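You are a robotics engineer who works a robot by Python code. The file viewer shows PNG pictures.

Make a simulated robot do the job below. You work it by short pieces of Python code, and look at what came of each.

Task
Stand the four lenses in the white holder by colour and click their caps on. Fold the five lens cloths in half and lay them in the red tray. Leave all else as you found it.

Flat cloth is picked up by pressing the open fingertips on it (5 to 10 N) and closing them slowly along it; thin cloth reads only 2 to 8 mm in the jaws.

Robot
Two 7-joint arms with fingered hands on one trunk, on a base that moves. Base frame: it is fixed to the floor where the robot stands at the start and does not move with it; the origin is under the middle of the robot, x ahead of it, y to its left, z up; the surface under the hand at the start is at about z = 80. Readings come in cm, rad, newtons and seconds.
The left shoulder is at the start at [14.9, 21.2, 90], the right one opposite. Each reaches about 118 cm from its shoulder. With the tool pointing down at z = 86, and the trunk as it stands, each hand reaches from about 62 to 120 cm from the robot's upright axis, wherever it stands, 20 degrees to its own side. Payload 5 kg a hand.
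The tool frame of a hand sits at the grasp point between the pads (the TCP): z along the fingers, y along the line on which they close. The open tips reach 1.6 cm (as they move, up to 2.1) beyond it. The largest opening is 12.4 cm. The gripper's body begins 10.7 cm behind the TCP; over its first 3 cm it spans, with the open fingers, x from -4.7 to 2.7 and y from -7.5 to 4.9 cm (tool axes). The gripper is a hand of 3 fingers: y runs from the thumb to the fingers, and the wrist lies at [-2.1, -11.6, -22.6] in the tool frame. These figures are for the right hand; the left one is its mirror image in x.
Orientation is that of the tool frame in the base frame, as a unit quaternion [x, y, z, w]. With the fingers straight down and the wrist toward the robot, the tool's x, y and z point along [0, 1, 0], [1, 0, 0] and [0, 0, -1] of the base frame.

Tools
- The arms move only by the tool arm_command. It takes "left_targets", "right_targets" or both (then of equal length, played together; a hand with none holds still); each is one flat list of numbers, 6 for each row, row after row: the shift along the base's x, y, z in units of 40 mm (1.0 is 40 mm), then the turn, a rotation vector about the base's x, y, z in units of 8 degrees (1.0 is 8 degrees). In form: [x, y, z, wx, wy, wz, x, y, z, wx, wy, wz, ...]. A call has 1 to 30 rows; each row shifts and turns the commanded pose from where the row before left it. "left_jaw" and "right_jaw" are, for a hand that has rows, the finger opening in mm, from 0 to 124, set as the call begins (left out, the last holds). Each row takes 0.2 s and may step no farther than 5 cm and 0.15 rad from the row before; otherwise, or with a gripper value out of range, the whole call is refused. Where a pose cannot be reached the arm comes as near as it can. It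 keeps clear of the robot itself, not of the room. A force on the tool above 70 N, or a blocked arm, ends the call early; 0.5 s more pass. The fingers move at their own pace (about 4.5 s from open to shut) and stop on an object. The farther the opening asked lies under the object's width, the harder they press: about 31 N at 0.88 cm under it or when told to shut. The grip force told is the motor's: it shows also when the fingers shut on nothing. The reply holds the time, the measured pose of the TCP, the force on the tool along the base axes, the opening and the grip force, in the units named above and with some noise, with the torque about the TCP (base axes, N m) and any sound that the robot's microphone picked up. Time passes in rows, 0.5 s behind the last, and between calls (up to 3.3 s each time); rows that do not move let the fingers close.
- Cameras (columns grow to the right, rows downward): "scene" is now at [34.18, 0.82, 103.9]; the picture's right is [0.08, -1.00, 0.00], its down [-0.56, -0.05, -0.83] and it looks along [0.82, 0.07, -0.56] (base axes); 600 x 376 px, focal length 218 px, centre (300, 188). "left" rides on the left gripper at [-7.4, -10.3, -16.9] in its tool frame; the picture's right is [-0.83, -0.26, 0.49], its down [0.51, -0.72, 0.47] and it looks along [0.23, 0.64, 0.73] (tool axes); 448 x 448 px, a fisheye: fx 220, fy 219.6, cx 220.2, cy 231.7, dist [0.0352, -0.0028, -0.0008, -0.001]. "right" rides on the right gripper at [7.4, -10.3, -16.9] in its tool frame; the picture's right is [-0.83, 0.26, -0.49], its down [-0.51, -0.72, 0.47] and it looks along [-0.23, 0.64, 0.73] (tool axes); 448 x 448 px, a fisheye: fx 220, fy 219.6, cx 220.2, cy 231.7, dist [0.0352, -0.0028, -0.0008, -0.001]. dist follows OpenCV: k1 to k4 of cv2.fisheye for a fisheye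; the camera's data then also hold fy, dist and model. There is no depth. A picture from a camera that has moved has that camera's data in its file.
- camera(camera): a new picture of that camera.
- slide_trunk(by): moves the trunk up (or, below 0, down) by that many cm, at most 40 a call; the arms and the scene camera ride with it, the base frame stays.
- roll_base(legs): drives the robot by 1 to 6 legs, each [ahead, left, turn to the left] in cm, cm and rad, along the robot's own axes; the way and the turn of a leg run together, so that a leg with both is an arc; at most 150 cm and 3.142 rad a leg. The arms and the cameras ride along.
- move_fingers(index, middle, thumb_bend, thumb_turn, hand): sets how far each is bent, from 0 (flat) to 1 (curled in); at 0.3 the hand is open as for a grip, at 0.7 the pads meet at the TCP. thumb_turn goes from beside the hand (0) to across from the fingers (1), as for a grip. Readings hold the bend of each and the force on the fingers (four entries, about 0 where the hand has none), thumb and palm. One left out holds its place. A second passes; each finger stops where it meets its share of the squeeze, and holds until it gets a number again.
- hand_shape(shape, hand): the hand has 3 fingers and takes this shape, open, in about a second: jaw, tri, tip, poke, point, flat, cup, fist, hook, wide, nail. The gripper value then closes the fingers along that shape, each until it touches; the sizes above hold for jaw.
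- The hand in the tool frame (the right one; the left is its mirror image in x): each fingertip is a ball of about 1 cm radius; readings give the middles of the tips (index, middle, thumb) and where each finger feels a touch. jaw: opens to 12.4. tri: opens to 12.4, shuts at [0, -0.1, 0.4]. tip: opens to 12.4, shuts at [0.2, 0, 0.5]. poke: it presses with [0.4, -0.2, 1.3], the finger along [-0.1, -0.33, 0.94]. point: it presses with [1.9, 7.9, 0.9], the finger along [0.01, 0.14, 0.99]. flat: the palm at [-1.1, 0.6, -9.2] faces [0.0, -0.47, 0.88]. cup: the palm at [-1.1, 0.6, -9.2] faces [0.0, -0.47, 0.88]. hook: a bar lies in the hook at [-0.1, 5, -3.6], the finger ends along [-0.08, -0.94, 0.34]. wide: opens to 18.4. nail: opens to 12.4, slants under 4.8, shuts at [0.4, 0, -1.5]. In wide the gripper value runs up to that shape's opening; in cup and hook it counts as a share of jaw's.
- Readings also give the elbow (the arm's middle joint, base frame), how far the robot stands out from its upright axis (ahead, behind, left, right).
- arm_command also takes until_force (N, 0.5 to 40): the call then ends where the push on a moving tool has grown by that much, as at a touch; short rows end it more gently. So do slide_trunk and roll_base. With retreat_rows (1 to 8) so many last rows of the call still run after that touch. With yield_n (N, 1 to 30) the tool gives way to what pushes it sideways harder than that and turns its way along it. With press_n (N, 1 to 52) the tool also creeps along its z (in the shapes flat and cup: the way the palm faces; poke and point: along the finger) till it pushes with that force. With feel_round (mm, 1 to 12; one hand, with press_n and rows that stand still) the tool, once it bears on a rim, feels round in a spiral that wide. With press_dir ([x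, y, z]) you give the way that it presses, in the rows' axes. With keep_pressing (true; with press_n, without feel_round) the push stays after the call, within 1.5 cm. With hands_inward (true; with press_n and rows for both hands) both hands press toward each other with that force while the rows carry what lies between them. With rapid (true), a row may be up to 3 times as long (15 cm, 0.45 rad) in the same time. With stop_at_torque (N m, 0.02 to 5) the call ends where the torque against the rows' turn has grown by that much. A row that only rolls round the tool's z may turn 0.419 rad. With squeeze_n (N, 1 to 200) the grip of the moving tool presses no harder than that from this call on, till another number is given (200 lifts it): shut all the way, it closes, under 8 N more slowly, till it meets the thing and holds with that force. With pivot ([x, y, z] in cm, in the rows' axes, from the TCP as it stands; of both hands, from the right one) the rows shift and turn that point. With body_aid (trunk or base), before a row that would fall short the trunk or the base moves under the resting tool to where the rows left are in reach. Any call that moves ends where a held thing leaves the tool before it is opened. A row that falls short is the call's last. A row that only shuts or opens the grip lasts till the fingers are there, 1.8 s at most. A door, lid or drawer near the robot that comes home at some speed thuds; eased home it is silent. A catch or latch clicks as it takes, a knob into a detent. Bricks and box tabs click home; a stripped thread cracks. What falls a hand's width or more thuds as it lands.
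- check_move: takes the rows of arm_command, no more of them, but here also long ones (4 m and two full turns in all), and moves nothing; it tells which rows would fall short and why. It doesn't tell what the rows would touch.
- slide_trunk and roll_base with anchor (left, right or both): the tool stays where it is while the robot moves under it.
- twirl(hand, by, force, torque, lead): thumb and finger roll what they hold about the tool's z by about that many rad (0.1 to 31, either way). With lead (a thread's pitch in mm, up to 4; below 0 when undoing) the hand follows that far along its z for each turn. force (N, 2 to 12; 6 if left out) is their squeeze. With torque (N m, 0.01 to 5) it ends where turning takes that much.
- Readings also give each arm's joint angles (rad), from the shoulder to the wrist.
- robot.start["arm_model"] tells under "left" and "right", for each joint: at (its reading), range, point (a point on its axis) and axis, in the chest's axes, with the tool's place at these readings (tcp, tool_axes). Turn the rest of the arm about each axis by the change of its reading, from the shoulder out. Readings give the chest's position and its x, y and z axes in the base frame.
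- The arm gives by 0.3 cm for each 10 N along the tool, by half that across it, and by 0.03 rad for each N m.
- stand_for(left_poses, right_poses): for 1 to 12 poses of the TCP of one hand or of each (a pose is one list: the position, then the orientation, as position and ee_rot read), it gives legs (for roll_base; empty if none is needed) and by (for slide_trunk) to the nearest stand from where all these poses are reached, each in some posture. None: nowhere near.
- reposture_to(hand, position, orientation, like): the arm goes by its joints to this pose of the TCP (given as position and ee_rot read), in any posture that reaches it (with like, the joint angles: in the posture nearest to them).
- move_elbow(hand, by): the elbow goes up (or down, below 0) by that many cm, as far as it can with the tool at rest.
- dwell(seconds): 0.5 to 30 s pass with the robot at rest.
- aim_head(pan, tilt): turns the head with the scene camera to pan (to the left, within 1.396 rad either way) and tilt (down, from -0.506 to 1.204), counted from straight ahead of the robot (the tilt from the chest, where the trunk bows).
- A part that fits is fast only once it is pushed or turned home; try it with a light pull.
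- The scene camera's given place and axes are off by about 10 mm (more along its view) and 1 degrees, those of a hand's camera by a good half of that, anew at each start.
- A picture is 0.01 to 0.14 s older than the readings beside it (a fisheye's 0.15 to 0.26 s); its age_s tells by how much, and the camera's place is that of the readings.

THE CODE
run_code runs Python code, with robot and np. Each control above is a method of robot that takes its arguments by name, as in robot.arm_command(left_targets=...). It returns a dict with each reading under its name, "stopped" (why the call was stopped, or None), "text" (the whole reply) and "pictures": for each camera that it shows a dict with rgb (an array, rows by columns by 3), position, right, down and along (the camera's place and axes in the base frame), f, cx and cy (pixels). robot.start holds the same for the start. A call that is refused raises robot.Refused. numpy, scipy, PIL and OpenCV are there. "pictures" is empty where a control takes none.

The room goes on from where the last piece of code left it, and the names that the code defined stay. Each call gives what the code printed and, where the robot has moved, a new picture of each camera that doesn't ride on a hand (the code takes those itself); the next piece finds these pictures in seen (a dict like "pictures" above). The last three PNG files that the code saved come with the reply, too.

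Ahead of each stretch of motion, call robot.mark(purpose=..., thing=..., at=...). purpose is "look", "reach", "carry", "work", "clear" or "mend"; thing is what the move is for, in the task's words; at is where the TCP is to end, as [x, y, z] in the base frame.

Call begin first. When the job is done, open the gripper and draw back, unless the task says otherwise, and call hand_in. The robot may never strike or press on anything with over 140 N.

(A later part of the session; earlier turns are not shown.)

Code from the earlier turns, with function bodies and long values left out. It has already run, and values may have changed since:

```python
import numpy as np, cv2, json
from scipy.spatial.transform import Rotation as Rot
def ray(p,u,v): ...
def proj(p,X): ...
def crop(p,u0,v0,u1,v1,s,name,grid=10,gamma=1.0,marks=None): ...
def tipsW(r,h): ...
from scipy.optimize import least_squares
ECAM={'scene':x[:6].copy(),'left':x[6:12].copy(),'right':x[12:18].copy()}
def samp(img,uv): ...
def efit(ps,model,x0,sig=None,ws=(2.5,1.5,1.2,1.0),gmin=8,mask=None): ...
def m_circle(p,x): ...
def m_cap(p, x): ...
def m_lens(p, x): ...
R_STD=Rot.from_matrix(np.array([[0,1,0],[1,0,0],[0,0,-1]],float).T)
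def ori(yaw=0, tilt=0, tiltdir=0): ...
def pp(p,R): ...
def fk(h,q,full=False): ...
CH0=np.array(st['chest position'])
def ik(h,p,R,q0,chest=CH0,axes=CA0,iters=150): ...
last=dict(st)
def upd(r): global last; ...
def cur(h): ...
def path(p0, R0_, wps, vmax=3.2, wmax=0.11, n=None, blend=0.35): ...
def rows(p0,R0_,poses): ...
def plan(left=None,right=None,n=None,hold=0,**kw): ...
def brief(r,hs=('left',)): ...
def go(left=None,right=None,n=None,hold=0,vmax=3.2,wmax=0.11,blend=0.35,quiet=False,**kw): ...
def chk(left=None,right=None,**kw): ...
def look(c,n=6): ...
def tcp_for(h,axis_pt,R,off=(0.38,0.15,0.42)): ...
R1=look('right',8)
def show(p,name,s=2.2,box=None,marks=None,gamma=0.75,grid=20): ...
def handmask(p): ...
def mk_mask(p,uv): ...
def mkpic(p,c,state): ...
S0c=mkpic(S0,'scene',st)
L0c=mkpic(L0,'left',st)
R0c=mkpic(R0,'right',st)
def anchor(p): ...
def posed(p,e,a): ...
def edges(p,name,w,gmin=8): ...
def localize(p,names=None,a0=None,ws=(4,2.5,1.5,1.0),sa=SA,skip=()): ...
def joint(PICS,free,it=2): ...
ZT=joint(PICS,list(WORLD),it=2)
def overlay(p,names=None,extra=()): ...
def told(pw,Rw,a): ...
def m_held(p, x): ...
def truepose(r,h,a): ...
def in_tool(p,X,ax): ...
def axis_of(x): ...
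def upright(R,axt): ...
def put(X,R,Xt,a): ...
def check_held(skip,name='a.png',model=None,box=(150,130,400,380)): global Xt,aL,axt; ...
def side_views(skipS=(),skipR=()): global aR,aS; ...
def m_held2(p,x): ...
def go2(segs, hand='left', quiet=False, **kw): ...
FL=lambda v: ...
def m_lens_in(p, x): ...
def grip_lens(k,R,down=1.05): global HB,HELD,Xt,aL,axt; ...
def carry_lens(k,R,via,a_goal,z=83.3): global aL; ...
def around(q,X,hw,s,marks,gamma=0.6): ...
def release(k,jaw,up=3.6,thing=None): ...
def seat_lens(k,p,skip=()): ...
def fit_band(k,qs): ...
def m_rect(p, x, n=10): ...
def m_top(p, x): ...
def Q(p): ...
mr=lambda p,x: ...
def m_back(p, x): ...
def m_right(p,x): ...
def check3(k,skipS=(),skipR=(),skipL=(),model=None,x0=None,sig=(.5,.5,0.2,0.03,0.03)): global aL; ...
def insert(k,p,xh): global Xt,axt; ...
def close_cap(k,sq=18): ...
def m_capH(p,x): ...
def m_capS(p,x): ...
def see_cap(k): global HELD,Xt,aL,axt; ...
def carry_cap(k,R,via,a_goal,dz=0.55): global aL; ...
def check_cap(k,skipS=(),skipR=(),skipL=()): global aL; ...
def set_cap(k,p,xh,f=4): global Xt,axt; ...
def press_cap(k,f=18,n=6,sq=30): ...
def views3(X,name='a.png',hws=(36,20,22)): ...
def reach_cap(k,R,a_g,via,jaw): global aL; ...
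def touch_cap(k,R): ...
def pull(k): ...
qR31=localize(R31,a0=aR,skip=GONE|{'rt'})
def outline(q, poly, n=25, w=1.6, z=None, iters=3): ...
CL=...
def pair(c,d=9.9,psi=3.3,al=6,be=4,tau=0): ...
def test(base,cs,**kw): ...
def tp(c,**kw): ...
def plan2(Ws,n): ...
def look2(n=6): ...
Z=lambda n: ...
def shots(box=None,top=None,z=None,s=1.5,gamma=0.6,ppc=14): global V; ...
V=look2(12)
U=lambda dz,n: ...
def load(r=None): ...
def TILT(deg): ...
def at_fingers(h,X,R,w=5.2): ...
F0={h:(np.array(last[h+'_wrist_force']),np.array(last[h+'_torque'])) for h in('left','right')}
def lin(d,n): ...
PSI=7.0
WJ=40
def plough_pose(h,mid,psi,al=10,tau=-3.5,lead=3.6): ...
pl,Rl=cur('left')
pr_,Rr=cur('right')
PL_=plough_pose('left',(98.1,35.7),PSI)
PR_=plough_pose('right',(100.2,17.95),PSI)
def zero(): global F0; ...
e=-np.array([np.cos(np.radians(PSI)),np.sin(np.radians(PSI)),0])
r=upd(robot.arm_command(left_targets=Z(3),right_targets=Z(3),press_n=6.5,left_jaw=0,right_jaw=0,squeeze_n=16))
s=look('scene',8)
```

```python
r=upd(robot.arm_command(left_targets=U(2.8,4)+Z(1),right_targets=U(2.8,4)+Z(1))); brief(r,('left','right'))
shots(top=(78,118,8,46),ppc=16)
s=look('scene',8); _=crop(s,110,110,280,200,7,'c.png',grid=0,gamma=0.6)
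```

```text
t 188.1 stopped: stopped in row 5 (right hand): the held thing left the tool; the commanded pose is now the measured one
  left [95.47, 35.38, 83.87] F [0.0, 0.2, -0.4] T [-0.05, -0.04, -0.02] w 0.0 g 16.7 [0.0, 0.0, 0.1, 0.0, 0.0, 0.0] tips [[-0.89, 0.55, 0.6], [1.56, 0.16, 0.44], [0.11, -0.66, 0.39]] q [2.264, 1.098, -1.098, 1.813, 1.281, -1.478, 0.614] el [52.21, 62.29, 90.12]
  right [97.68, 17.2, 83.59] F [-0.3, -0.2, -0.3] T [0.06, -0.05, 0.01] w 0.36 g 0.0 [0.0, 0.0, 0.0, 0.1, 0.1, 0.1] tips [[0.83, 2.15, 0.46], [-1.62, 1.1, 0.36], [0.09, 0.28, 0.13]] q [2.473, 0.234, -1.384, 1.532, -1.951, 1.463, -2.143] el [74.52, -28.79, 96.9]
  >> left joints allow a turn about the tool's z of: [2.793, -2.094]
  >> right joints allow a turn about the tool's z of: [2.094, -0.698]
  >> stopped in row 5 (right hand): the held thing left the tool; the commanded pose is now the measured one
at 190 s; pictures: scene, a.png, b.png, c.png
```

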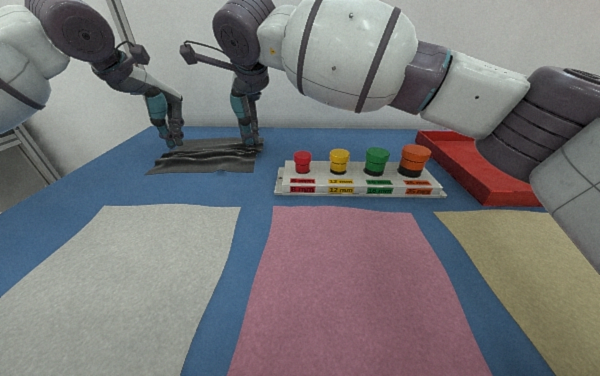

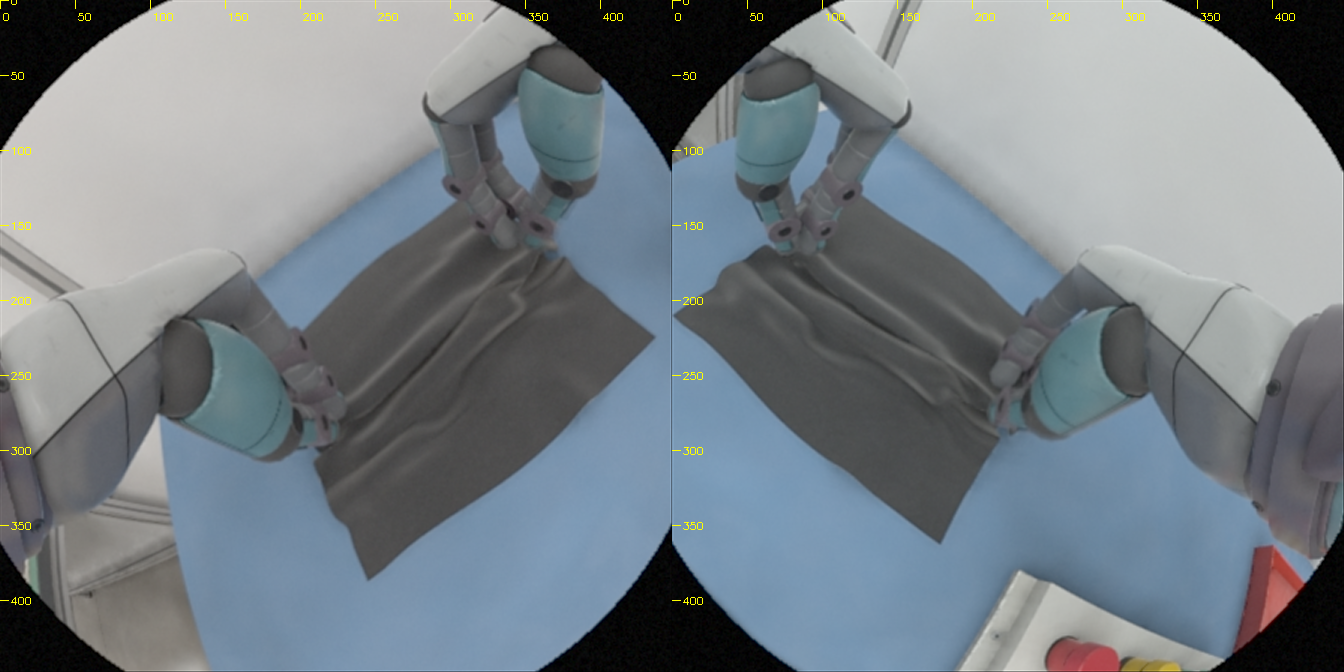

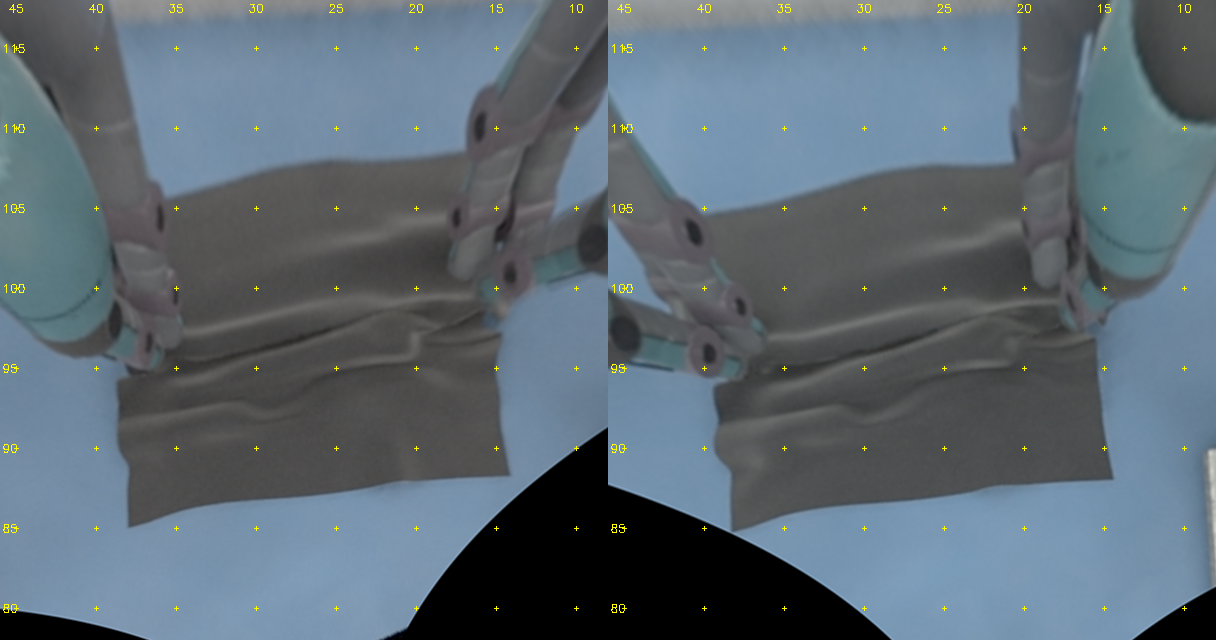

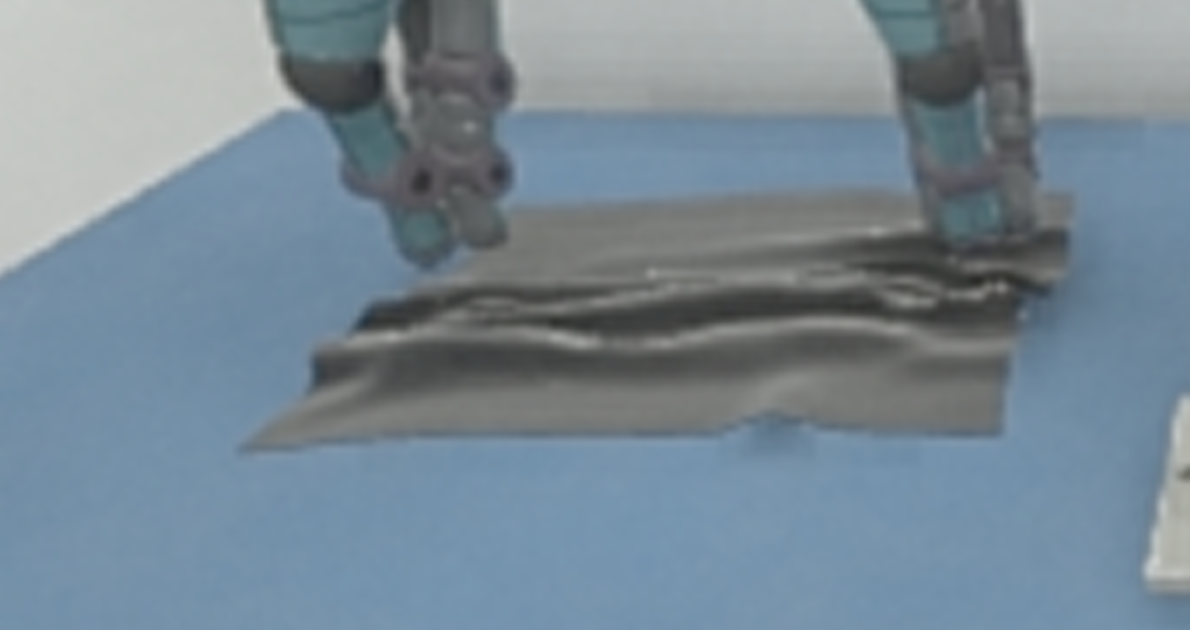

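```python
def edge_pts(q,ys,x0=None,w=2.0,z=None):
    z=ZT if z is None else z; out=[]
    for y in ys:
        xc=48.75-0.0577*y if x0 is None else x0(y); xs=xc+np.arange(-w,w,0.04); X=np.c_[xs,np.full(len(xs),y),np.full(len(xs),z)]
        uv=proj(q,X)
        if not (mk_mask(q,uv)>0).all(): continue
        v=samp(q['rgb'],uv); b=v[:,2]-v[:,0]; g=b[6:]-b[:-6]; out.append((y,xs[3:-3][g.argmax()]))
    return np.array(out)
for nm,q in (('S0',Q(S0c)),('L0',Q(L0c)),('R0',Q(R0c)),('R31',qR31)):
    E=edge_pts(q,np.arange(-88,52,2.0),w=1.6)
    if len(E)>3: c=np.polyfit(E[:,0],E[:,1],1); print(nm,len(E),E[0,0],E[-1,0],c,np.std(np.polyval(c,E[:,0])-E[:,1]))
q=Q(S0c); u,v=proj(q,[48.75,0,ZT]); col=q['rgb'][int(v)-3:int(v)+25,int(u)-5:int(u)+5].mean(1); print(v,col.round(0).tolist())
print([ (z,proj(q,[48.75,0,z])[1].round(1)) for z in (80,79,78,77,76)])
def pair(c,d=9.9,psi=3.3,al=6,be=4,tau=0):
    out={}; Rp=Rot.from_euler('z',psi,degrees=True)
    for h,s in(('left',1),('right',-1)):
        R=Rp*Rot.from_euler('y',-tau,degrees=True)*Rot.from_euler('x',-s*be,degrees=True)*Rot.from_euler('z',-s*al,degrees=True)*R_STD
        out[h]=(np.array(c,float)+Rp.apply([0,s*d,0]),R)
    return out
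for base in ((-22,10),(-28,10),(-28,20)):
    test(base,[((61,24,81.6),0),((48,24,81.6),0),((47.3,24,80.3),40),((44,24,84),40),((50,24,99),20),((92,27,81.6),8)],d=9.5,al=7,be=0)
```

```text
S0 35 -32.0 36.0 [-0.059 48.489] 0.02683675249567004
L0 15 4.0 32.0 [-0.056 48.512] 0.026468309892615956
R0 39 -88.0 -12.0 [-0.062 48.719] 0.055382815985164674
R31 4 -46.0 -40.0 [-0.058 48.89 ] 0.019999999999999574
285.6320523508619 [[71.0, 102.0, 133.0], [70.0, 102.0, 133.0], [69.0, 102.0, 132.0], [69.0, 102.0, 133.0], [77.0, 108.0, 138.0], [75.0, 101.0, 124.0], [49.0, 64.0, 77.0], [50.0, 57.0, 61.0], [54.0, 59.0, 59.0], [52.0, 55.0, 55.0], [38.0, 40.0, 40.0], [37.0, 39.0, 38.0], [38.0, 40.0, 39.0], [37.0, 39.0, 38.0], [38.0, 39.0, 38.0], [37.0, 39.0, 38.0], [37.0, 38.0, 38.0], [36.0, 38.0, 37.0], [36.0, 38.0, 37.0], [35.0, 36.0, 35.0], [40.0, 41.0, 38.0], [71.0, 71.0, 67.0], [71.0, 71.0, 66.0], [70.0, 70.0, 65.0], [70.0, 70.0, 65.0], [68.0, 69.0, 63.0], [69.0, 69.0, 63.0], [69.0, 69.0, 64.0]]
[(80, np.float64(285.9)), (79, np.float64(290.3)), (78, np.float64(294.6)), (77, np.float64(298.7)), (76, np.float64(302.7))]
base (-22, 10)
   (61, 24, 81.6) 0  | l q6 -1.43 q7 0.87 q4 1.94 err 0.0 0.00 el [22. 69. 92.] | r q6 1.47 q7 -2.03 q4 1.79 err 0.0 0.00 el [ 36. -31.  96.]
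   (48, 24, 81.6) 0  | l q6 -1.50 q7 1.02 q4 2.26 err 0.0 0.00 el [15. 74. 92.] | r q6 1.59 q7 -1.78 q4 2.12 err 0.0 0.00 el [ 35. -33.  97.]
   (47.3, 24, 80.3) 40  | l q6 -1.24 q7 1.08 q4 2.48 err 4.8 0.08 el [ 9. 75. 80.] | r q6 1.71 q7 -1.45 q4 2.45 err 0.0 0.00 el [ 35. -33.  97.]
   (44, 24, 84) 40  | l q6 -1.39 q7 0.89 q4 2.48 err 6.5 0.14 el [11. 73. 77.] | r q6 1.84 q7 -1.61 q4 2.48 err 0.7 0.01 el [ 36. -32.  93.]
   (50, 24, 99) 20  | l q6 -1.53 q7 0.99 q4 2.24 err 0.0 0.00 el [16. 73. 97.] | r q6 1.63 q7 -1.83 q4 2.10 err 0.0 0.00 el [ 33. -33. 106.]
   (92, 27, 81.6) 8  | l q6 -1.08 q7 0.36 q4 0.93 err 0.0 0.00 el [36. 52. 92.] | r q6 1.05 q7 -2.66 q4 0.62 err 0.0 0.00 el [41. -8. 95.]
base (-28, 10)
   (61, 24, 81.6) 0  | l q6 -1.39 q7 0.79 q4 1.77 err 0.0 0.00 el [19. 67. 92.] | r q6 1.41 q7 -2.14 q4 1.62 err 0.0 0.00 el [ 31. -29.  95.]
   (48, 24, 81.6) 0  | l q6 -1.47 q7 0.95 q4 2.12 err 0.0 0.00 el [12. 72. 92.] | r q6 1.53 q7 -1.90 q4 1.97 err 0.0 0.00 el [ 29. -33.  96.]
   (47.3, 24, 80.3) 40  | l q6 -1.22 q7 1.34 q4 2.48 err 0.0 0.00 el [ 5. 76. 88.] | r q6 1.55 q7 -1.45 q4 2.32 err 0.0 0.00 el [ 28. -34.  99.]
   (44, 24, 84) 40  | l q6 -1.27 q7 1.17 q4 2.48 err 2.3 0.04 el [ 5. 76. 85.] | r q6 1.68 q7 -1.62 q4 2.39 err 0.0 0.00 el [ 29. -34.  94.]
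   (50, 24, 99) 20  | l q6 -1.48 q7 0.93 q4 2.11 err 0.0 0.00 el [13. 71. 97.] | r q6 1.55 q7 -1.93 q4 1.98 err 0.0 0.00 el [ 28. -32. 104.]
   (92, 27, 81.6) 8  | l q6 -0.99 q7 0.08 q4 0.45 err 0.0 0.00 el [33. 42. 94.] | r q6 0.91 q7 -2.81 q4 0.35 err 3.5 0.01 el [33.  2. 95.]
base (-28, 20)
   (61, 24, 81.6) 0  | l q6 -1.44 q7 0.94 q4 1.77 err 0.0 0.00 el [24. 71. 93.] | r q6 1.39 q7 -2.24 q4 1.70 err 0.0 0.00 el [ 28. -26.  94.]
   (48, 24, 81.6) 0  | l q6 -1.54 q7 1.13 q4 2.12 err 0.0 0.00 el [20. 76. 93.] | r q6 1.49 q7 -2.02 q4 2.05 err 0.0 0.00 el [ 24. -31.  95.]
   (47.3, 24, 80.3) 40  | l q6 -1.48 q7 1.40 q4 2.48 err 0.0 0.00 el [16. 79. 88.] | r q6 1.32 q7 -1.25 q4 2.41 err 2.4 0.05 el [ 21. -29. 109.]
   (44, 24, 84) 40  | l q6 -1.60 q7 1.20 q4 2.48 err 2.2 0.03 el [18. 77. 83.] | r q6 1.53 q7 -1.74 q4 2.48 err 0.0 0.00 el [ 21. -34.  91.]
   (50, 24, 99) 20  | l q6 -1.57 q7 1.10 q4 2.11 err 0.0 0.00 el [ 19.  75. 100.] | r q6 1.50 q7 -2.04 q4 2.05 err 0.0 0.00 el [ 23. -31. 102.]
   (92, 27, 81.6) 8  | l q6 -1.01 q7 0.24 q4 0.49 err 0.0 0.00 el [34. 48. 94.] | r q6 0.91 q7 -2.97 q4 0.07 err 1.7 0.04 el [34.  2. 96.]
at 190 s; pictures: none, as the robot has not moved
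```

```python
XE=lambda y:48.55-0.0577*y
PSI=3.3; EX=np.array([np.cos(np.radians(PSI)),np.sin(np.radians(PSI)),0]); EY=np.array([-EX[1],EX[0],0]); EZ=np.array([0,0,1.])
def test(base,cs,**kw):
    print('base',base); qq={h:np.array(last[h+'_joint angles']) for h in('left','right')}
    for c,tau in cs:
        s=''
        for h,(p,R) in pair(c,tau=tau,**kw).items():
            q,ep,er,el=ik(h,p,R,qq[h],CH0+[base[0],base[1],0]); qq[h]=q; s+=' | %s %s err %.1f %.2f el %s'%(h[0],q.round(2),ep,er,el.round(0))
        print('  ',c,tau,s)
for base in ((-33,16),(-35,20)):
    test(base,[((61,24,81.6),0),((48,24,81.6),0),((47.3,24,80.3),40),((45,24,83),40),((48,24,91),30),((56,24,99),20)],d=9.6,al=7,be=0)
test((-10,-48),[((80,-48,99),20),((109,-44,94),25),((97,-44,83),15),((109,-63,94),25),((97,-63,83),15),((84,-63,94),10),((95,-63,83),0)],d=9.6,al=7,be=0)
```

```text
base (-33, 16)
   (61, 24, 81.6) 0  | l [ 2.3   0.72 -1.18  1.62  1.08 -1.46  0.76] err 0.0 0.00 el [20. 66. 89.] | r [ 2.44  0.5  -1.38  1.52 -2.    1.36 -2.29] err 0.0 0.00 el [ 25. -25.  94.]
   (48, 24, 81.6) 0  | l [ 2.28  0.88 -1.14  2.    1.12 -1.57  0.96] err 0.0 0.00 el [15. 72. 89.] | r [ 2.45  0.62 -1.37  1.9  -2.    1.48 -2.06] err 0.0 0.00 el [ 23. -30.  94.]
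   (47.3, 24, 80.3) 40  | l [ 2.07  1.04 -1.23  2.36  0.24 -1.33  1.26] err 0.0 0.00 el [ 8. 77. 83.] | r [ 2.83  0.64 -2.08  2.27 -2.83  1.3  -1.3 ] err 0.0 0.00 el [ 19. -31. 107.]
   (45, 24, 83) 40  | l [ 2.11  1.06 -1.2   2.42  0.3  -1.38  1.24] err 0.0 0.00 el [ 8. 77. 85.] | r [ 2.88  0.65 -2.05  2.32 -2.77  1.33 -1.32] err 0.0 0.00 el [ 17. -32. 109.]
   (48, 24, 91) 30  | l [ 2.3   0.97 -1.12  2.24  0.71 -1.44  1.08] err 0.0 0.00 el [12. 75. 90.] | r [ 2.93  0.68 -1.87  2.14 -2.35  1.19 -1.62] err 0.0 0.00 el [ 16. -33. 111.]
   (56, 24, 99) 20  | l [ 2.45  0.8  -1.1   1.85  0.96 -1.49  0.85] err 0.0 0.00 el [17. 69. 95.] | r [ 2.94  0.59 -1.76  1.76 -1.97  1.13 -2.01] err 0.0 0.00 el [ 17. -29. 112.]
base (-35, 20)
   (61, 24, 81.6) 0  | l [ 2.31  0.64 -1.19  1.55  1.06 -1.46  0.78] err 0.0 0.00 el [20. 67. 89.] | r [ 2.43  0.54 -1.37  1.48 -1.98  1.34 -2.37] err 0.0 0.00 el [ 23. -23.  94.]
   (48, 24, 81.6) 0  | l [ 2.29  0.79 -1.16  1.94  1.09 -1.58  0.98] err 0.0 0.00 el [16. 73. 89.] | r [ 2.44  0.68 -1.36  1.87 -1.98  1.45 -2.14] err 0.0 0.00 el [ 19. -29.  94.]
   (47.3, 24, 80.3) 40  | l [ 2.11  0.93 -1.28  2.31  0.22 -1.38  1.27] err 0.0 0.00 el [10. 78. 83.] | r [ 2.94  0.67 -2.21  2.24 -2.83  1.18 -1.25] err 0.3 0.02 el [ 14. -29. 110.]
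   (45, 24, 83) 40  | l [ 2.15  0.94 -1.25  2.36  0.28 -1.44  1.26] err 0.0 0.00 el [10. 78. 85.] | r [ 2.94  0.72 -2.13  2.3  -2.8   1.22 -1.32] err 0.0 0.00 el [ 13. -31. 109.]
   (48, 24, 91) 30  | l [ 2.32  0.87 -1.16  2.18  0.67 -1.48  1.1 ] err 0.0 0.00 el [13. 76. 90.] | r [ 2.94  0.75 -1.89  2.12 -2.36  1.12 -1.68] err 0.0 0.00 el [ 12. -31. 109.]
   (56, 24, 99) 20  | l [ 2.46  0.71 -1.13  1.79  0.92 -1.49  0.88] err 0.0 0.00 el [18. 70. 95.] | r [ 2.94  0.64 -1.78  1.73 -1.95  1.08 -2.08] err 0.0 0.00 el [ 14. -27. 111.]
base (-10, -48)
   (80, -48, 99) 20  | l [ 2.47  0.65 -1.14  1.81  0.9  -1.54  0.94] err 0.0 0.00 el [44. -0. 96.] | r [ 2.58  0.71 -1.29  1.77 -2.11  1.34 -2.26] err 0.0 0.00 el [ 42. -98.  99.]
   (109, -44, 94) 25  | l [ 2.44  0.34 -1.19  0.89  0.83 -0.98  0.52] err 0.0 0.00 el [ 51. -14.  95.] | r [ 2.5   0.23 -1.33  0.76 -2.13  0.86 -2.7 ] err 0.0 0.00 el [ 52. -77.  98.]
   (97, -44, 83) 15  | l [ 2.3   0.55 -1.21  1.37  0.84 -1.21  0.73] err 0.0 0.00 el [47. -4. 89.] | r [ 2.41  0.46 -1.38  1.29 -2.18  1.08 -2.42] err 0.0 0.00 el [ 49. -87.  93.]
   (109, -63, 94) 25  | l [ 2.48  0.03 -1.22  0.67  0.72 -0.99  0.65] err 0.0 0.00 el [ 52. -29.  97.] | r [ 2.48  0.45 -1.28  0.78 -1.95  0.83 -2.97] err 0.0 0.00 el [ 49. -87.  96.]
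   (97, -63, 83) 15  | l [ 2.33  0.25 -1.25  1.23  0.73 -1.28  0.88] err 0.0 0.00 el [ 52. -18.  90.] | r [ 2.39  0.71 -1.35  1.3  -2.03  0.99 -2.67] err 0.0 0.00 el [ 43. -98.  92.]
   (84, -63, 94) 10  | l [ 2.44  0.33 -1.16  1.51  0.89 -1.6   0.96] err 0.0 0.00 el [ 51. -15.  95.] | r [ 2.53  0.85 -1.3   1.59 -1.9   1.28 -2.58] err 0.0 0.00 el [  38. -103.   97.]
   (95, -63, 83) 0  | l [ 2.37  0.18 -1.2   1.06  0.94 -1.43  0.74] err 0.0 0.00 el [ 53. -21.  92.] | r [ 2.44  0.63 -1.36  1.13 -1.83  1.22 -2.8 ] err 0.0 0.00 el [ 46. -94.  94.]
at 190 s; pictures: none, as the robot has not moved
```

```python
test((-31,16),[((61,24,81.6),0),((48,24,81.6),0),((48,24,80.3),30),((46.5,24,81),30),((47,24,91),25),((56,24,99),20)],d=9.6,al=7,be=0)
KW=dict(d=9.6,psi=3.3,al=7,be=0)
dB=np.array([-31-12.8,16.0,0])
W=pair(np.array([61.3,24,90.5])-dB-[2,0,0],tau=0,**KW)
pl,Rl=cur('left'); pr_,Rr=cur('right')
wl=[(pl+[0.5,-0.5,4],Rl),W['left']]; wr=[(pr_+[0.5,-0.5,4],Rr),W['right']]
chk(left=wl,right=wr)
```

```text
base (-31, 16)
   (61, 24, 81.6) 0  | l [ 2.3   0.75 -1.18  1.68  1.09 -1.48  0.79] err 0.0 0.00 el [21. 67. 89.] | r [ 2.44  0.52 -1.38  1.58 -2.    1.38 -2.26] err 0.0 0.00 el [ 27. -26.  94.]
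   (48, 24, 81.6) 0  | l [ 2.27  0.91 -1.14  2.05  1.13 -1.58  0.98] err 0.0 0.00 el [16. 73. 89.] | r [ 2.45  0.64 -1.37  1.95 -1.99  1.5  -2.03] err 0.0 0.00 el [ 24. -31.  94.]
   (48, 24, 80.3) 30  | l [ 2.14  1.03 -1.2   2.34  0.5  -1.38  1.19] err 0.0 0.00 el [11. 76. 85.] | r [ 2.37  0.72 -1.48  2.24 -2.65  1.43 -1.78] err 0.0 0.00 el [ 22. -34.  91.]
   (46.5, 24, 81) 30  | l [ 2.15  1.04 -1.19  2.38  0.52 -1.41  1.2 ] err 0.0 0.00 el [11. 77. 86.] | r [ 2.38  0.73 -1.47  2.28 -2.64  1.46 -1.77] err 0.0 0.00 el [ 22. -34.  91.]
   (47, 24, 91) 25  | l [ 2.33  0.98 -1.1   2.26  0.83 -1.51  1.08] err 0.0 0.00 el [13. 75. 91.] | r [ 2.53  0.7  -1.36  2.17 -2.33  1.49 -1.89] err 0.0 0.00 el [ 22. -33.  97.]
   (56, 24, 99) 20  | l [ 2.45  0.82 -1.09  1.9   0.97 -1.51  0.88] err 0.0 0.00 el [19. 70. 95.] | r [ 2.62  0.6  -1.32  1.81 -2.14  1.42 -2.12] err 0.0 0.00 el [ 24. -29. 101.]
9 rows: every row is in reach
left fingertips at the last pose, as now bent (base frame): [[102.8, 16.7, 90.0], [103.1, 19.1, 90.1], [101.6, 17.8, 90.2]]
right fingertips at the last pose, as now bent (base frame): [[104.4, -0.5, 89.9], [104.5, -3.0, 90.0], [103.1, -1.7, 90.2]]
at 192 s; pictures: scene
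```

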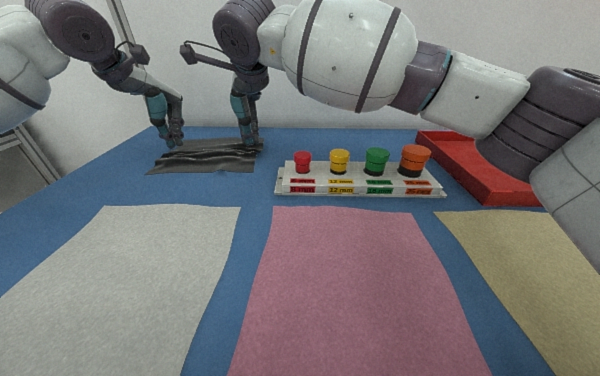

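```python
robot.mark(purpose='reach',thing='white lens cloth',at=[61,33.6,81.6])
r=go(left=wl,right=wr,left_jaw=70,right_jaw=70,quiet=True)
def drive(x,y,th=0.0):
    bx,by,bh=last['robot x, y, heading']; c,s=np.cos(bh),np.sin(bh); dx,dy=x-bx,y-by
    r=upd(robot.roll_base(legs=[[float(c*dx+s*dy),float(-s*dx+c*dy),float(th-bh) if abs(th-bh)>0.01 else 0.0]])); brief(r,('left','right')); print(r['robot x, y, heading'],r['stands out']); return r
drive(-31,16)
AE={'left':np.array([-0.05,0.15,0.05,0.003,0.003,0]),'right':np.array([-0.2,0.2,0.1,0,0,0.0])}
shots(top=(42,82,5,43),ppc=16)
```

```text
t 197.6 stopped: None
  left [58.62, 33.33, 90.51] F [0.2, 0.3, -0.1] T [-0.05, 0.01, -0.02] w 6.94 g 0.0 [0.0, 0.1, 0.1, 0.0, 0.0, 0.0] tips [[-0.78, 4.43, 0.57], [1.58, 4.32, 0.47], [0.02, -4.6, 0.31]] q [2.407, 0.731, -1.136, 1.662, 1.166, -1.587, 0.777] el [21.69, 66.5, 93.2]
  right [59.72, 14.21, 90.5] F [-0.7, 0.4, 0.2] T [-0.06, -0.1, -0.04] w 6.86 g 0.0 [0.0, 0.0, 0.1, 0.0, 0.0, 0.1] tips [[0.87, 4.41, 0.55], [-1.58, 4.49, 0.5], [0.01, -4.58, 0.37]] q [2.531, 0.503, -1.321, 1.555, -1.918, 1.485, -2.29] el [26.71, -25.29, 98.18]
[-31.32, 16.07, -0.002] [100.0, 30.0, 60.0, 50.0]
at 198 s; pictures: scene, a.png, b.png
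```

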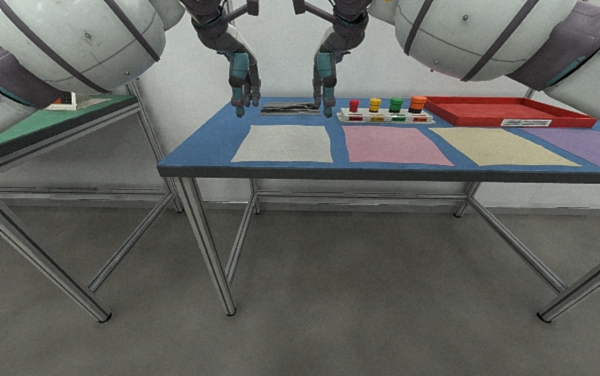

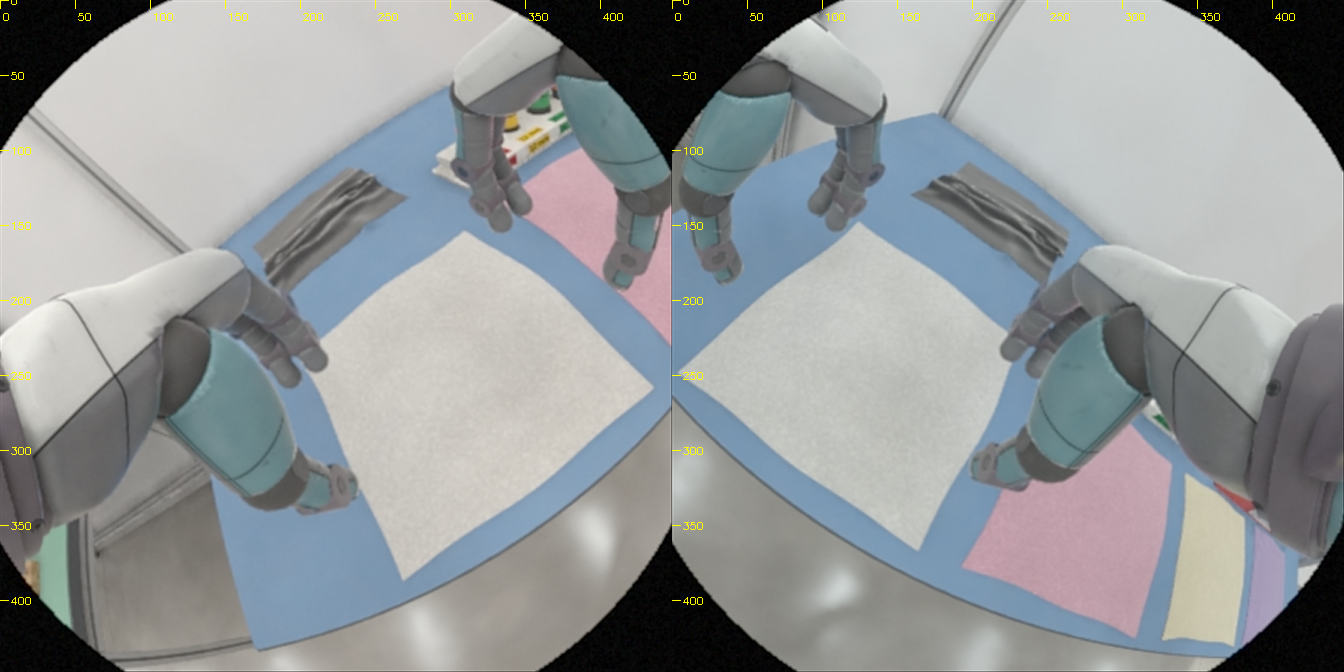

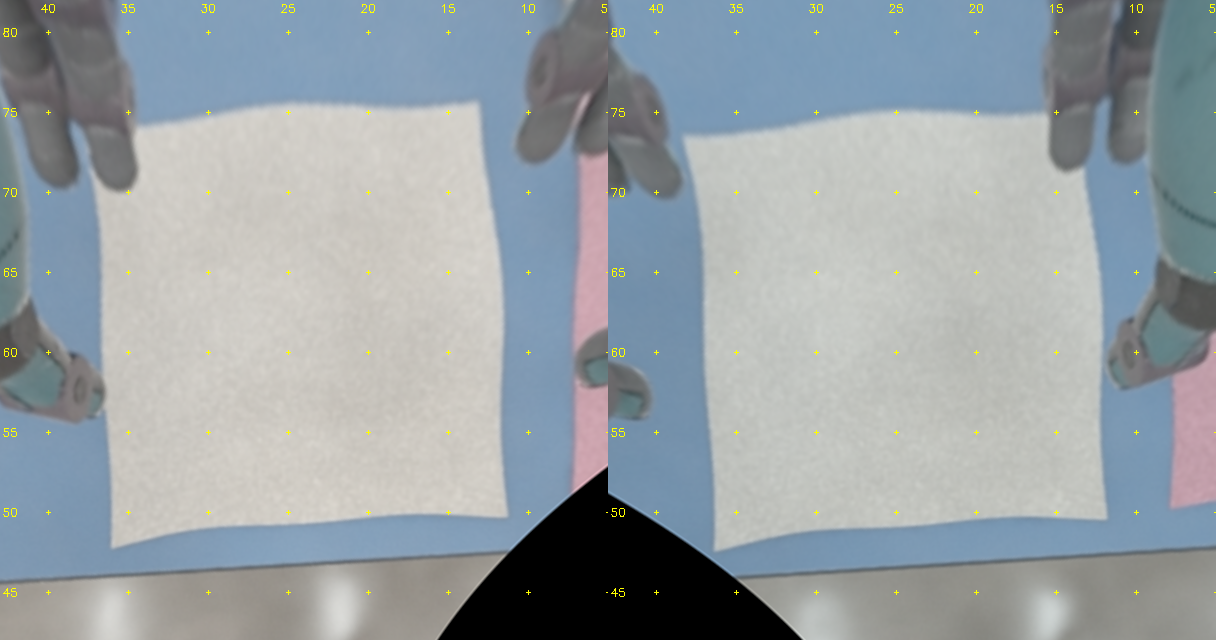

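```python
import warnings; warnings.filterwarnings('ignore')
REF={}
for k,qs in (('white',[Q(S0c),Q(L0c)]),('pink',[Q(S0c),Q(L0c),Q(R0c)]),('yellow',[Q(R0c),qR31]),('purple',[Q(R0c),qR31,Q(R1)])):
    Es=[outline(q,CL[k]) for q in qs]; REF[k]=[np.nanmedian(np.array([E[i] for E in Es]),0) for i in range(4)]
def reg(h,p,k=None,edge=True,a0=None,extra=False):
    a=(AE[h] if a0 is None else a0).copy(); p['a']=a; p['mask']=handmask(p)
    yc=cur(h)[0][1]
    for it in range(3):
        q=posed(p,ECAM[h],a); R_=[]
        E=edge_pts(q,np.arange(yc-25,yc+25,1.0),x0=XE,w=1.0); E=E[E[:,0]<50] if len(E) else E
        rays=[];nr=[];tg=[];zz=[]
        if edge:
            for y,x in E: rays.append(proj(q,[x,y,ZT])); nr.append(EX[:2]); tg.append([XE(y),y]); zz.append(ZT)
        if k is not None:
            O=outline(q,CL[k]); poly=np.array(CL[k])
            for i in range(4):
                d=poly[(i+1)%4]-poly[i]; d/=np.linalg.norm(d); n_=np.array([-d[1],d[0]])
                for e,r_ in zip(O[i],REF[k][i]):
                    if np.isfinite(e[0]) and np.isfinite(r_[0]): rays.append(proj(q,[e[0],e[1],ZT+0.1])); nr.append(n_); tg.append(r_); zz.append(ZT+0.1)
        D=np.array([ray(q,*uv) for uv in rays]); nr=np.array(nr); tg=np.array(tg); zz=np.array(zz)
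        def f(d):
            o=q['position']+d; X=o+D*((zz-o[2])/D[:,2])[:,None]
            return np.r_[((X[:,:2]-tg)*nr).sum(1)/0.1,(a[:3]+d-AE[h][:3])/0.4]
        s=least_squares(f,np.zeros(3),loss='cauchy'); a[:3]+=s.x
    p['a']=a; print(h,'a',a[:3].round(2),'n',len(D),'med',np.median(np.abs(s.fun)).round(2)*0.1); return a
for h in V: AE[h]=reg(h,V[h],'white')
def cloth_mid(k,y):
    far=REF[k][0]; near=REF[k][2]; g=lambda E:np.polyval(np.polyfit(E[np.isfinite(E[:,0]),1],E[np.isfinite(E[:,0]),0],1),y)
    return g(near),g(far)
for y in(33.6,24,14.4): print(y,cloth_mid('white',y),XE(y))
print(REF['white'][1][8:16].round(1).tolist(),REF['white'][3][8:16].round(1).tolist())
```

```text
left a [0.28 0.03 0.14] n 123 med 0.036
right a [ 0.25 -0.45  0.47] n 132 med 0.044000000000000004
33.6 (np.float64(48.91795718051121), np.float64(74.77084370767345)) 46.611279999999994
24 (np.float64(49.599466626921355), np.float64(75.48600688074022)) 47.1652
14.4 (np.float64(50.280976073331495), np.float64(76.20117005380699)) 47.71912
[[67.0, 11.7], [66.0, 11.6], [65.0, 11.5], [64.1, 11.4], [63.1, 11.4], [62.1, 11.4], [61.1, 11.4], [60.2, 11.4]] [[57.3, 36.4], [58.2, 36.4], [59.2, 36.6], [60.2, 36.5], [61.2, 36.6], [62.2, 36.5], [63.2, 36.6], [64.2, 36.6]]
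at 198 s; pictures: none, as the robot has not moved
```

```python
HS=('left','right')
def Rh(h,tau,al=7): return pair([0,0,0],psi=PSI,al=al,be=0,tau=tau)[h][1]
def fing(h,r=None):
    r=r or last; T=tipsW(r,h)+AE[h][:3]; return (T[0]+T[1])/2,T[2]
def ta(X): return (X[0]-XE(X[1]))*np.cos(np.radians(PSI))
def rep():
    for h in HS:
        T=tipsW(last,h)+AE[h][:3]; print('  ',h,'edge dist/height  index %.2f %.2f  middle %.2f %.2f  thumb %.2f %.2f'%tuple(v for t in T for v in (ta(t),t[2]-ZT)),'y',T[:,1].round(1))
F_={'left':np.array([64.65,33.7,ZT+1.1]),'right':np.array([66.1,14.9,ZT+1.1])}
G={h:at_fingers(h,F_[h],Rh(h,-0.6),6.9) for h in HS}
r=go(left=[(G['left']+[0,0,2],Rh('left',-0.6)),(G['left']+[0,0,0.3],Rh('left',-0.6))],right=[(G['right']+[0,0,2],Rh('right',-0.6)),(G['right']+[0,0,0.3],Rh('right',-0.6))],vmax=2.4,quiet=True)
zero()
r=upd(robot.arm_command(left_targets=Z(4),right_targets=Z(4),press_n=7)); brief(r,HS); load(); rep()
```

```text
t 200.4 stopped: None
  left [59.92, 33.64, 81.42] F [0.9, 1.0, 6.8] T [0.04, -0.21, 0.04] w 6.97 g 0.0 [0.0, 0.0, 0.0, 0.1, 0.1, 0.0] tips [[-0.78, 4.43, 0.57], [1.65, 4.5, 0.42], [0.02, -4.6, 0.31]] q [2.285, 0.759, -1.168, 1.698, 1.084, -1.482, 0.799] el [20.9, 67.51, 88.59]
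  right [61.42, 14.83, 81.19] F [-0.2, -0.5, 6.1] T [-0.09, -0.24, -0.08] w 7.05 g 0.1 [0.1, 0.1, 0.0, 0.0, 0.0, 0.0] tips [[0.87, 4.41, 0.55], [-1.5, 4.45, 0.35], [0.01, -4.58, 0.37]] q [2.424, 0.506, -1.374, 1.576, -2.012, 1.391, -2.253] el [27.2, -25.51, 93.48]
  >> left joints allow a turn about the tool's z of: [2.618, -2.618]
  >> right joints allow a turn about the tool's z of: [2.269, -0.524]
   left F [1.  0.7 7. ] centre of pressure x,y 2.2 1.1
   right F [ 0.1 -0.6  6.3] centre of pressure x,y 2.7 -1.5
   left edge dist/height  index 17.88 0.94  middle 18.24 1.09  thumb 9.01 1.21 y [32.6 35.  34. ]
   right edge dist/height  index 18.19 1.03  middle 18.52 1.24  thumb 9.38 1.26 y [16.  13.7 13.6]
at 200 s; pictures: scene
```

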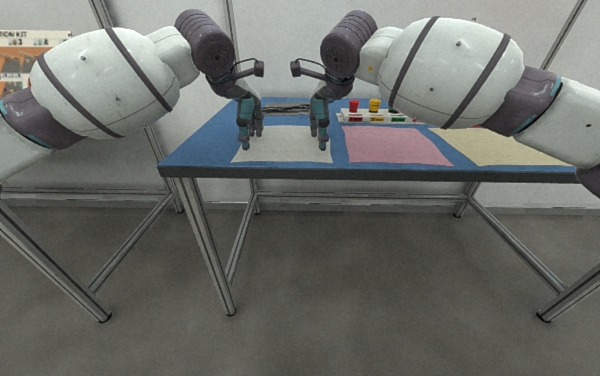

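```python
robot.mark(purpose='work',thing='white lens cloth',at=[47.0,32.9,81.4])
def ramp(d,n,rot=None):
    w=np.ones(n); w[0]=0.5; w[-1]=0.6; w/=w.sum(); o=[]
    for x in w: o+=[float(v) for v in np.array(d)*x/4]+([0.,0.,0.] if rot is None else [float(v) for v in np.array(rot)*x/8])
    return o
r=upd(robot.arm_command(left_targets=ramp(-7.5*EX,14),right_targets=ramp(-7.7*EX,14),press_n=7)); brief(r,HS); load(); rep()
def scn(box,s=6,name='c.png'):
    p=look('scene',6); crop(p,*box,s,name,grid=0,gamma=0.7); return p
shots(top=(38,78,5,43),ppc=16); _=scn((200,100,380,230))
```

```text
t 203.8 stopped: None
  left [52.61, 33.16, 81.49] F [5.7, 0.3, 7.6] T [0.01, -0.39, -0.09] w 6.97 g 0.1 [0.0, 0.1, 0.1, 0.1, 0.1, 0.0] tips [[-0.78, 4.43, 0.57], [1.59, 4.6, 0.47], [0.07, -4.51, 0.32]] q [2.255, 0.841, -1.129, 1.915, 1.091, -1.552, 0.909] el [18.21, 70.5, 87.89]
  right [53.82, 14.46, 81.22] F [3.2, 1.0, 6.0] T [-0.07, -0.13, 0.02] w 7.02 g 0.0 [0.1, 0.0, 0.1, 0.0, 0.0, 0.1] tips [[0.87, 4.41, 0.55], [-1.47, 4.32, 0.5], [-0.02, -4.55, 0.32]] q [2.423, 0.59, -1.36, 1.808, -2.016, 1.463, -2.122] el [25.39, -28.98, 93.39]
  >> left joints allow a turn about the tool's z of: [3.491, -2.269]
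  >> right joints allow a turn about the tool's z of: [5.411, -0.698]
   left F [5.8 0.  7.8] centre of pressure x,y 3.4 0.8
   right F [3.5 0.9 6.2] centre of pressure x,y 0.2 -1.5
   left edge dist/height  index 10.55 1.04  middle 11.01 1.14  thumb 1.78 1.24 y [32.1 34.5 33.6]
   right edge dist/height  index 10.59 1.08  middle 10.78 1.14  thumb 1.80 1.32 y [15.7 13.3 13.2]
at 204 s; pictures: scene, a.png, b.png, c.png
```

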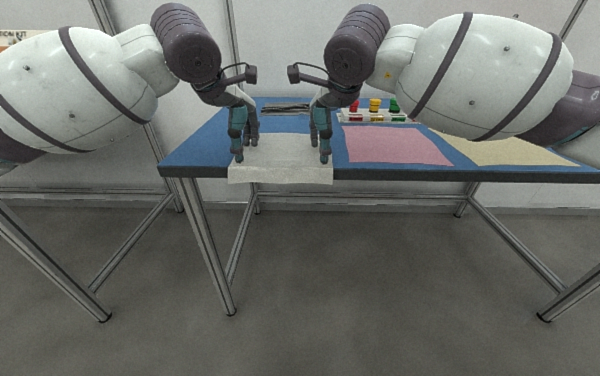

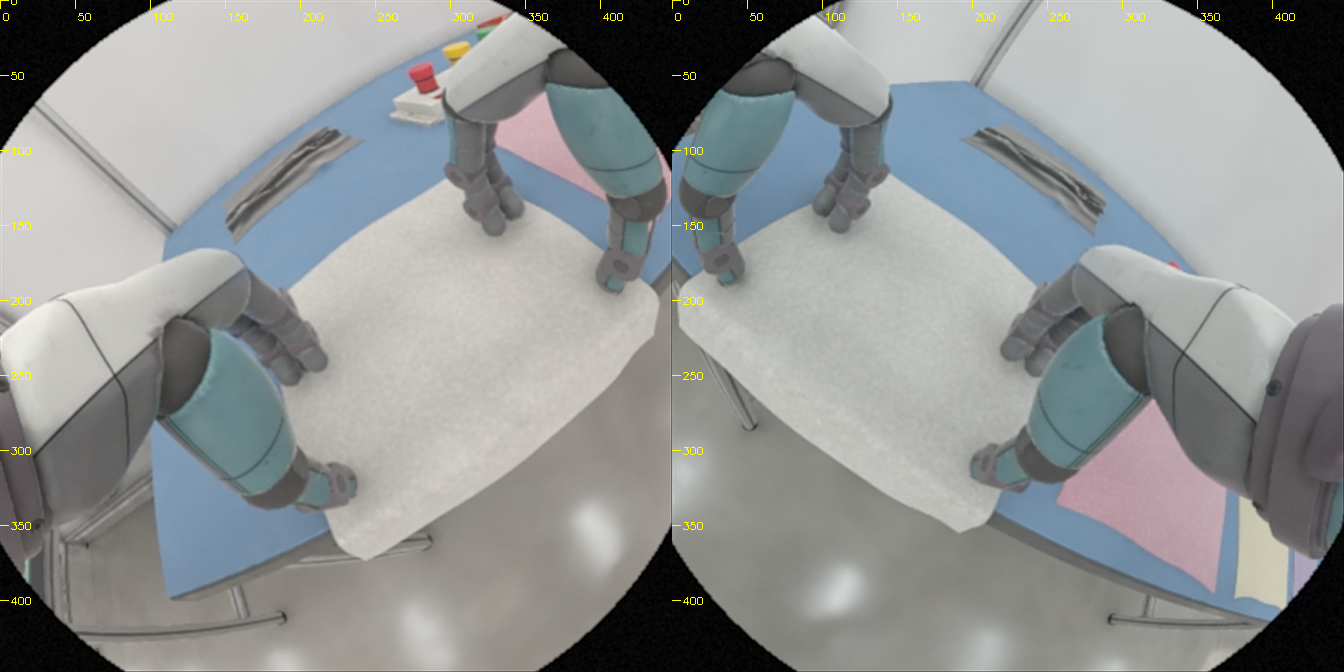

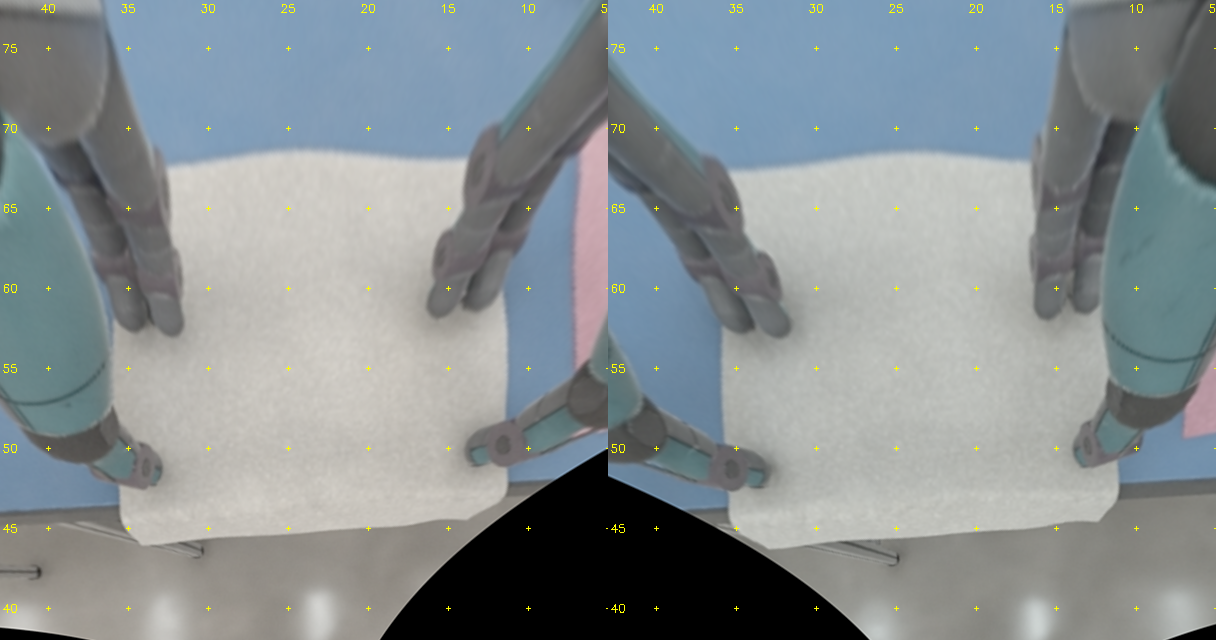

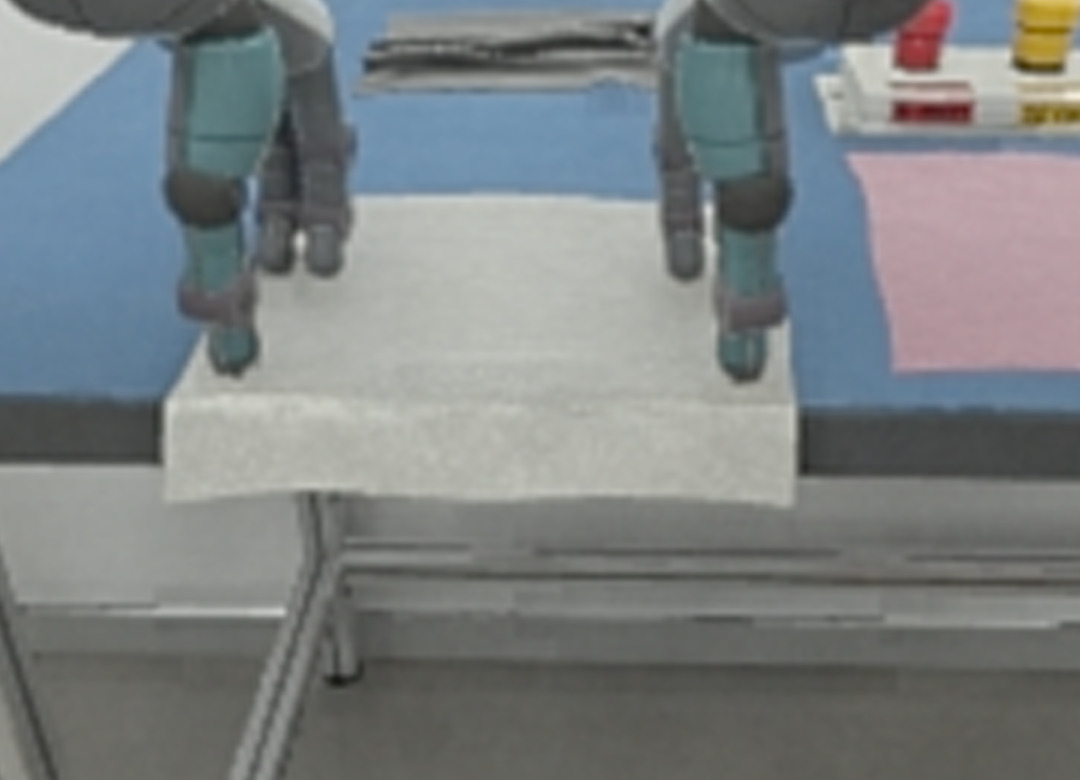

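```python
r=upd(robot.arm_command(left_targets=ramp(-(ta(fing('left')[0])-5.3)*EX,11),right_targets=ramp(-(ta(fing('right')[0])-5.3)*EX,11),press_n=6)); brief(r,HS); load(); rep()
def far_edge(k=None,x0=None):
    # distance of the far edge from the bench edge, near each hand, seen by the hand cameras
    out={}
    for h in HS:
        q=Q(V[h]); yh=cur(h)[0][1]; s=1 if h=='left' else -1; vals=[]
        for y in yh-s*np.arange(1.5,7,0.5):
            xs=XE(y)+np.arange(x0-3,x0+3,0.05); uv=proj(q,np.c_[xs,np.full(len(xs),y),np.full(len(xs),ZT+0.1)])
            if not (mk_mask(q,uv)>0).all(): continue
            v=samp(q['rgb'],uv); g=np.linalg.norm(v[6:]-v[:-6],axis=1); vals.append((round(y,1),round(xs[3:-3][g.argmax()]-XE(y),2)))
        out[h]=vals; print(h,[(float(a),float(b)) for a,b in vals])
    return out
shots(top=(38,78,5,43),ppc=16); _=scn((200,100,380,230)); _=far_edge(x0=15)
```

```text
t 206.7 stopped: None
  left [47.13, 32.95, 81.44] F [4.4, 1.4, 5.6] T [0.03, -0.37, -0.01] w 7.23 g 0.1 [0.0, 0.0, 0.0, 0.1, 0.1, 0.0] tips [[-0.78, 4.43, 0.57], [1.63, 4.98, 0.5], [0.0, -4.56, 0.46]] q [2.238, 0.894, -1.1, 2.059, 1.108, -1.604, 0.99] el [16.39, 72.29, 87.69]
  right [48.36, 14.17, 81.16] F [-0.1, -0.2, 6.3] T [0.04, -0.37, -0.06] w 7.02 g 0.1 [0.2, 0.5, 0.0, 0.2, 0.0, 0.0] tips [[0.84, 4.63, 0.47], [-1.51, 4.71, 0.47], [-0.02, -4.41, 0.37]] q [2.423, 0.637, -1.344, 1.958, -2.009, 1.515, -2.03] el [24.2, -31.02, 93.41]
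  >> left joints allow a turn about the tool's z of: [3.665, -2.094]
  >> right joints allow a turn about the tool's z of: [5.236, -0.698]
   left F [4.5 1.1 5.8] centre of pressure x,y 4.6 1.1
   right F [ 0.2 -0.3  6.5] centre of pressure x,y 4.6 0.5
   left edge dist/height  index 5.08 0.99  middle 5.91 1.06  thumb -3.76 1.05 y [31.9 34.3 33.3]
   right edge dist/height  index 5.34 1.11  middle 5.71 1.11  thumb -3.53 1.21 y [15.4 13.1 12.9]
left [(31.4, 15.95), (31.0, 15.95), (30.4, 16.05), (30.0, 16.1), (29.4, 16.1), (29.0, 16.15), (28.4, 16.3), (28.0, 16.25), (27.4, 16.35), (27.0, 16.45), (26.4, 16.45)]
right [(16.7, 15.5), (17.2, 15.5), (17.7, 15.65), (18.2, 15.7), (18.7, 15.75), (19.2, 15.85), (19.7, 15.95), (20.2, 16.0), (20.7, 16.0)]
at 208 s; pictures: scene, a.png, b.png, c.png
```

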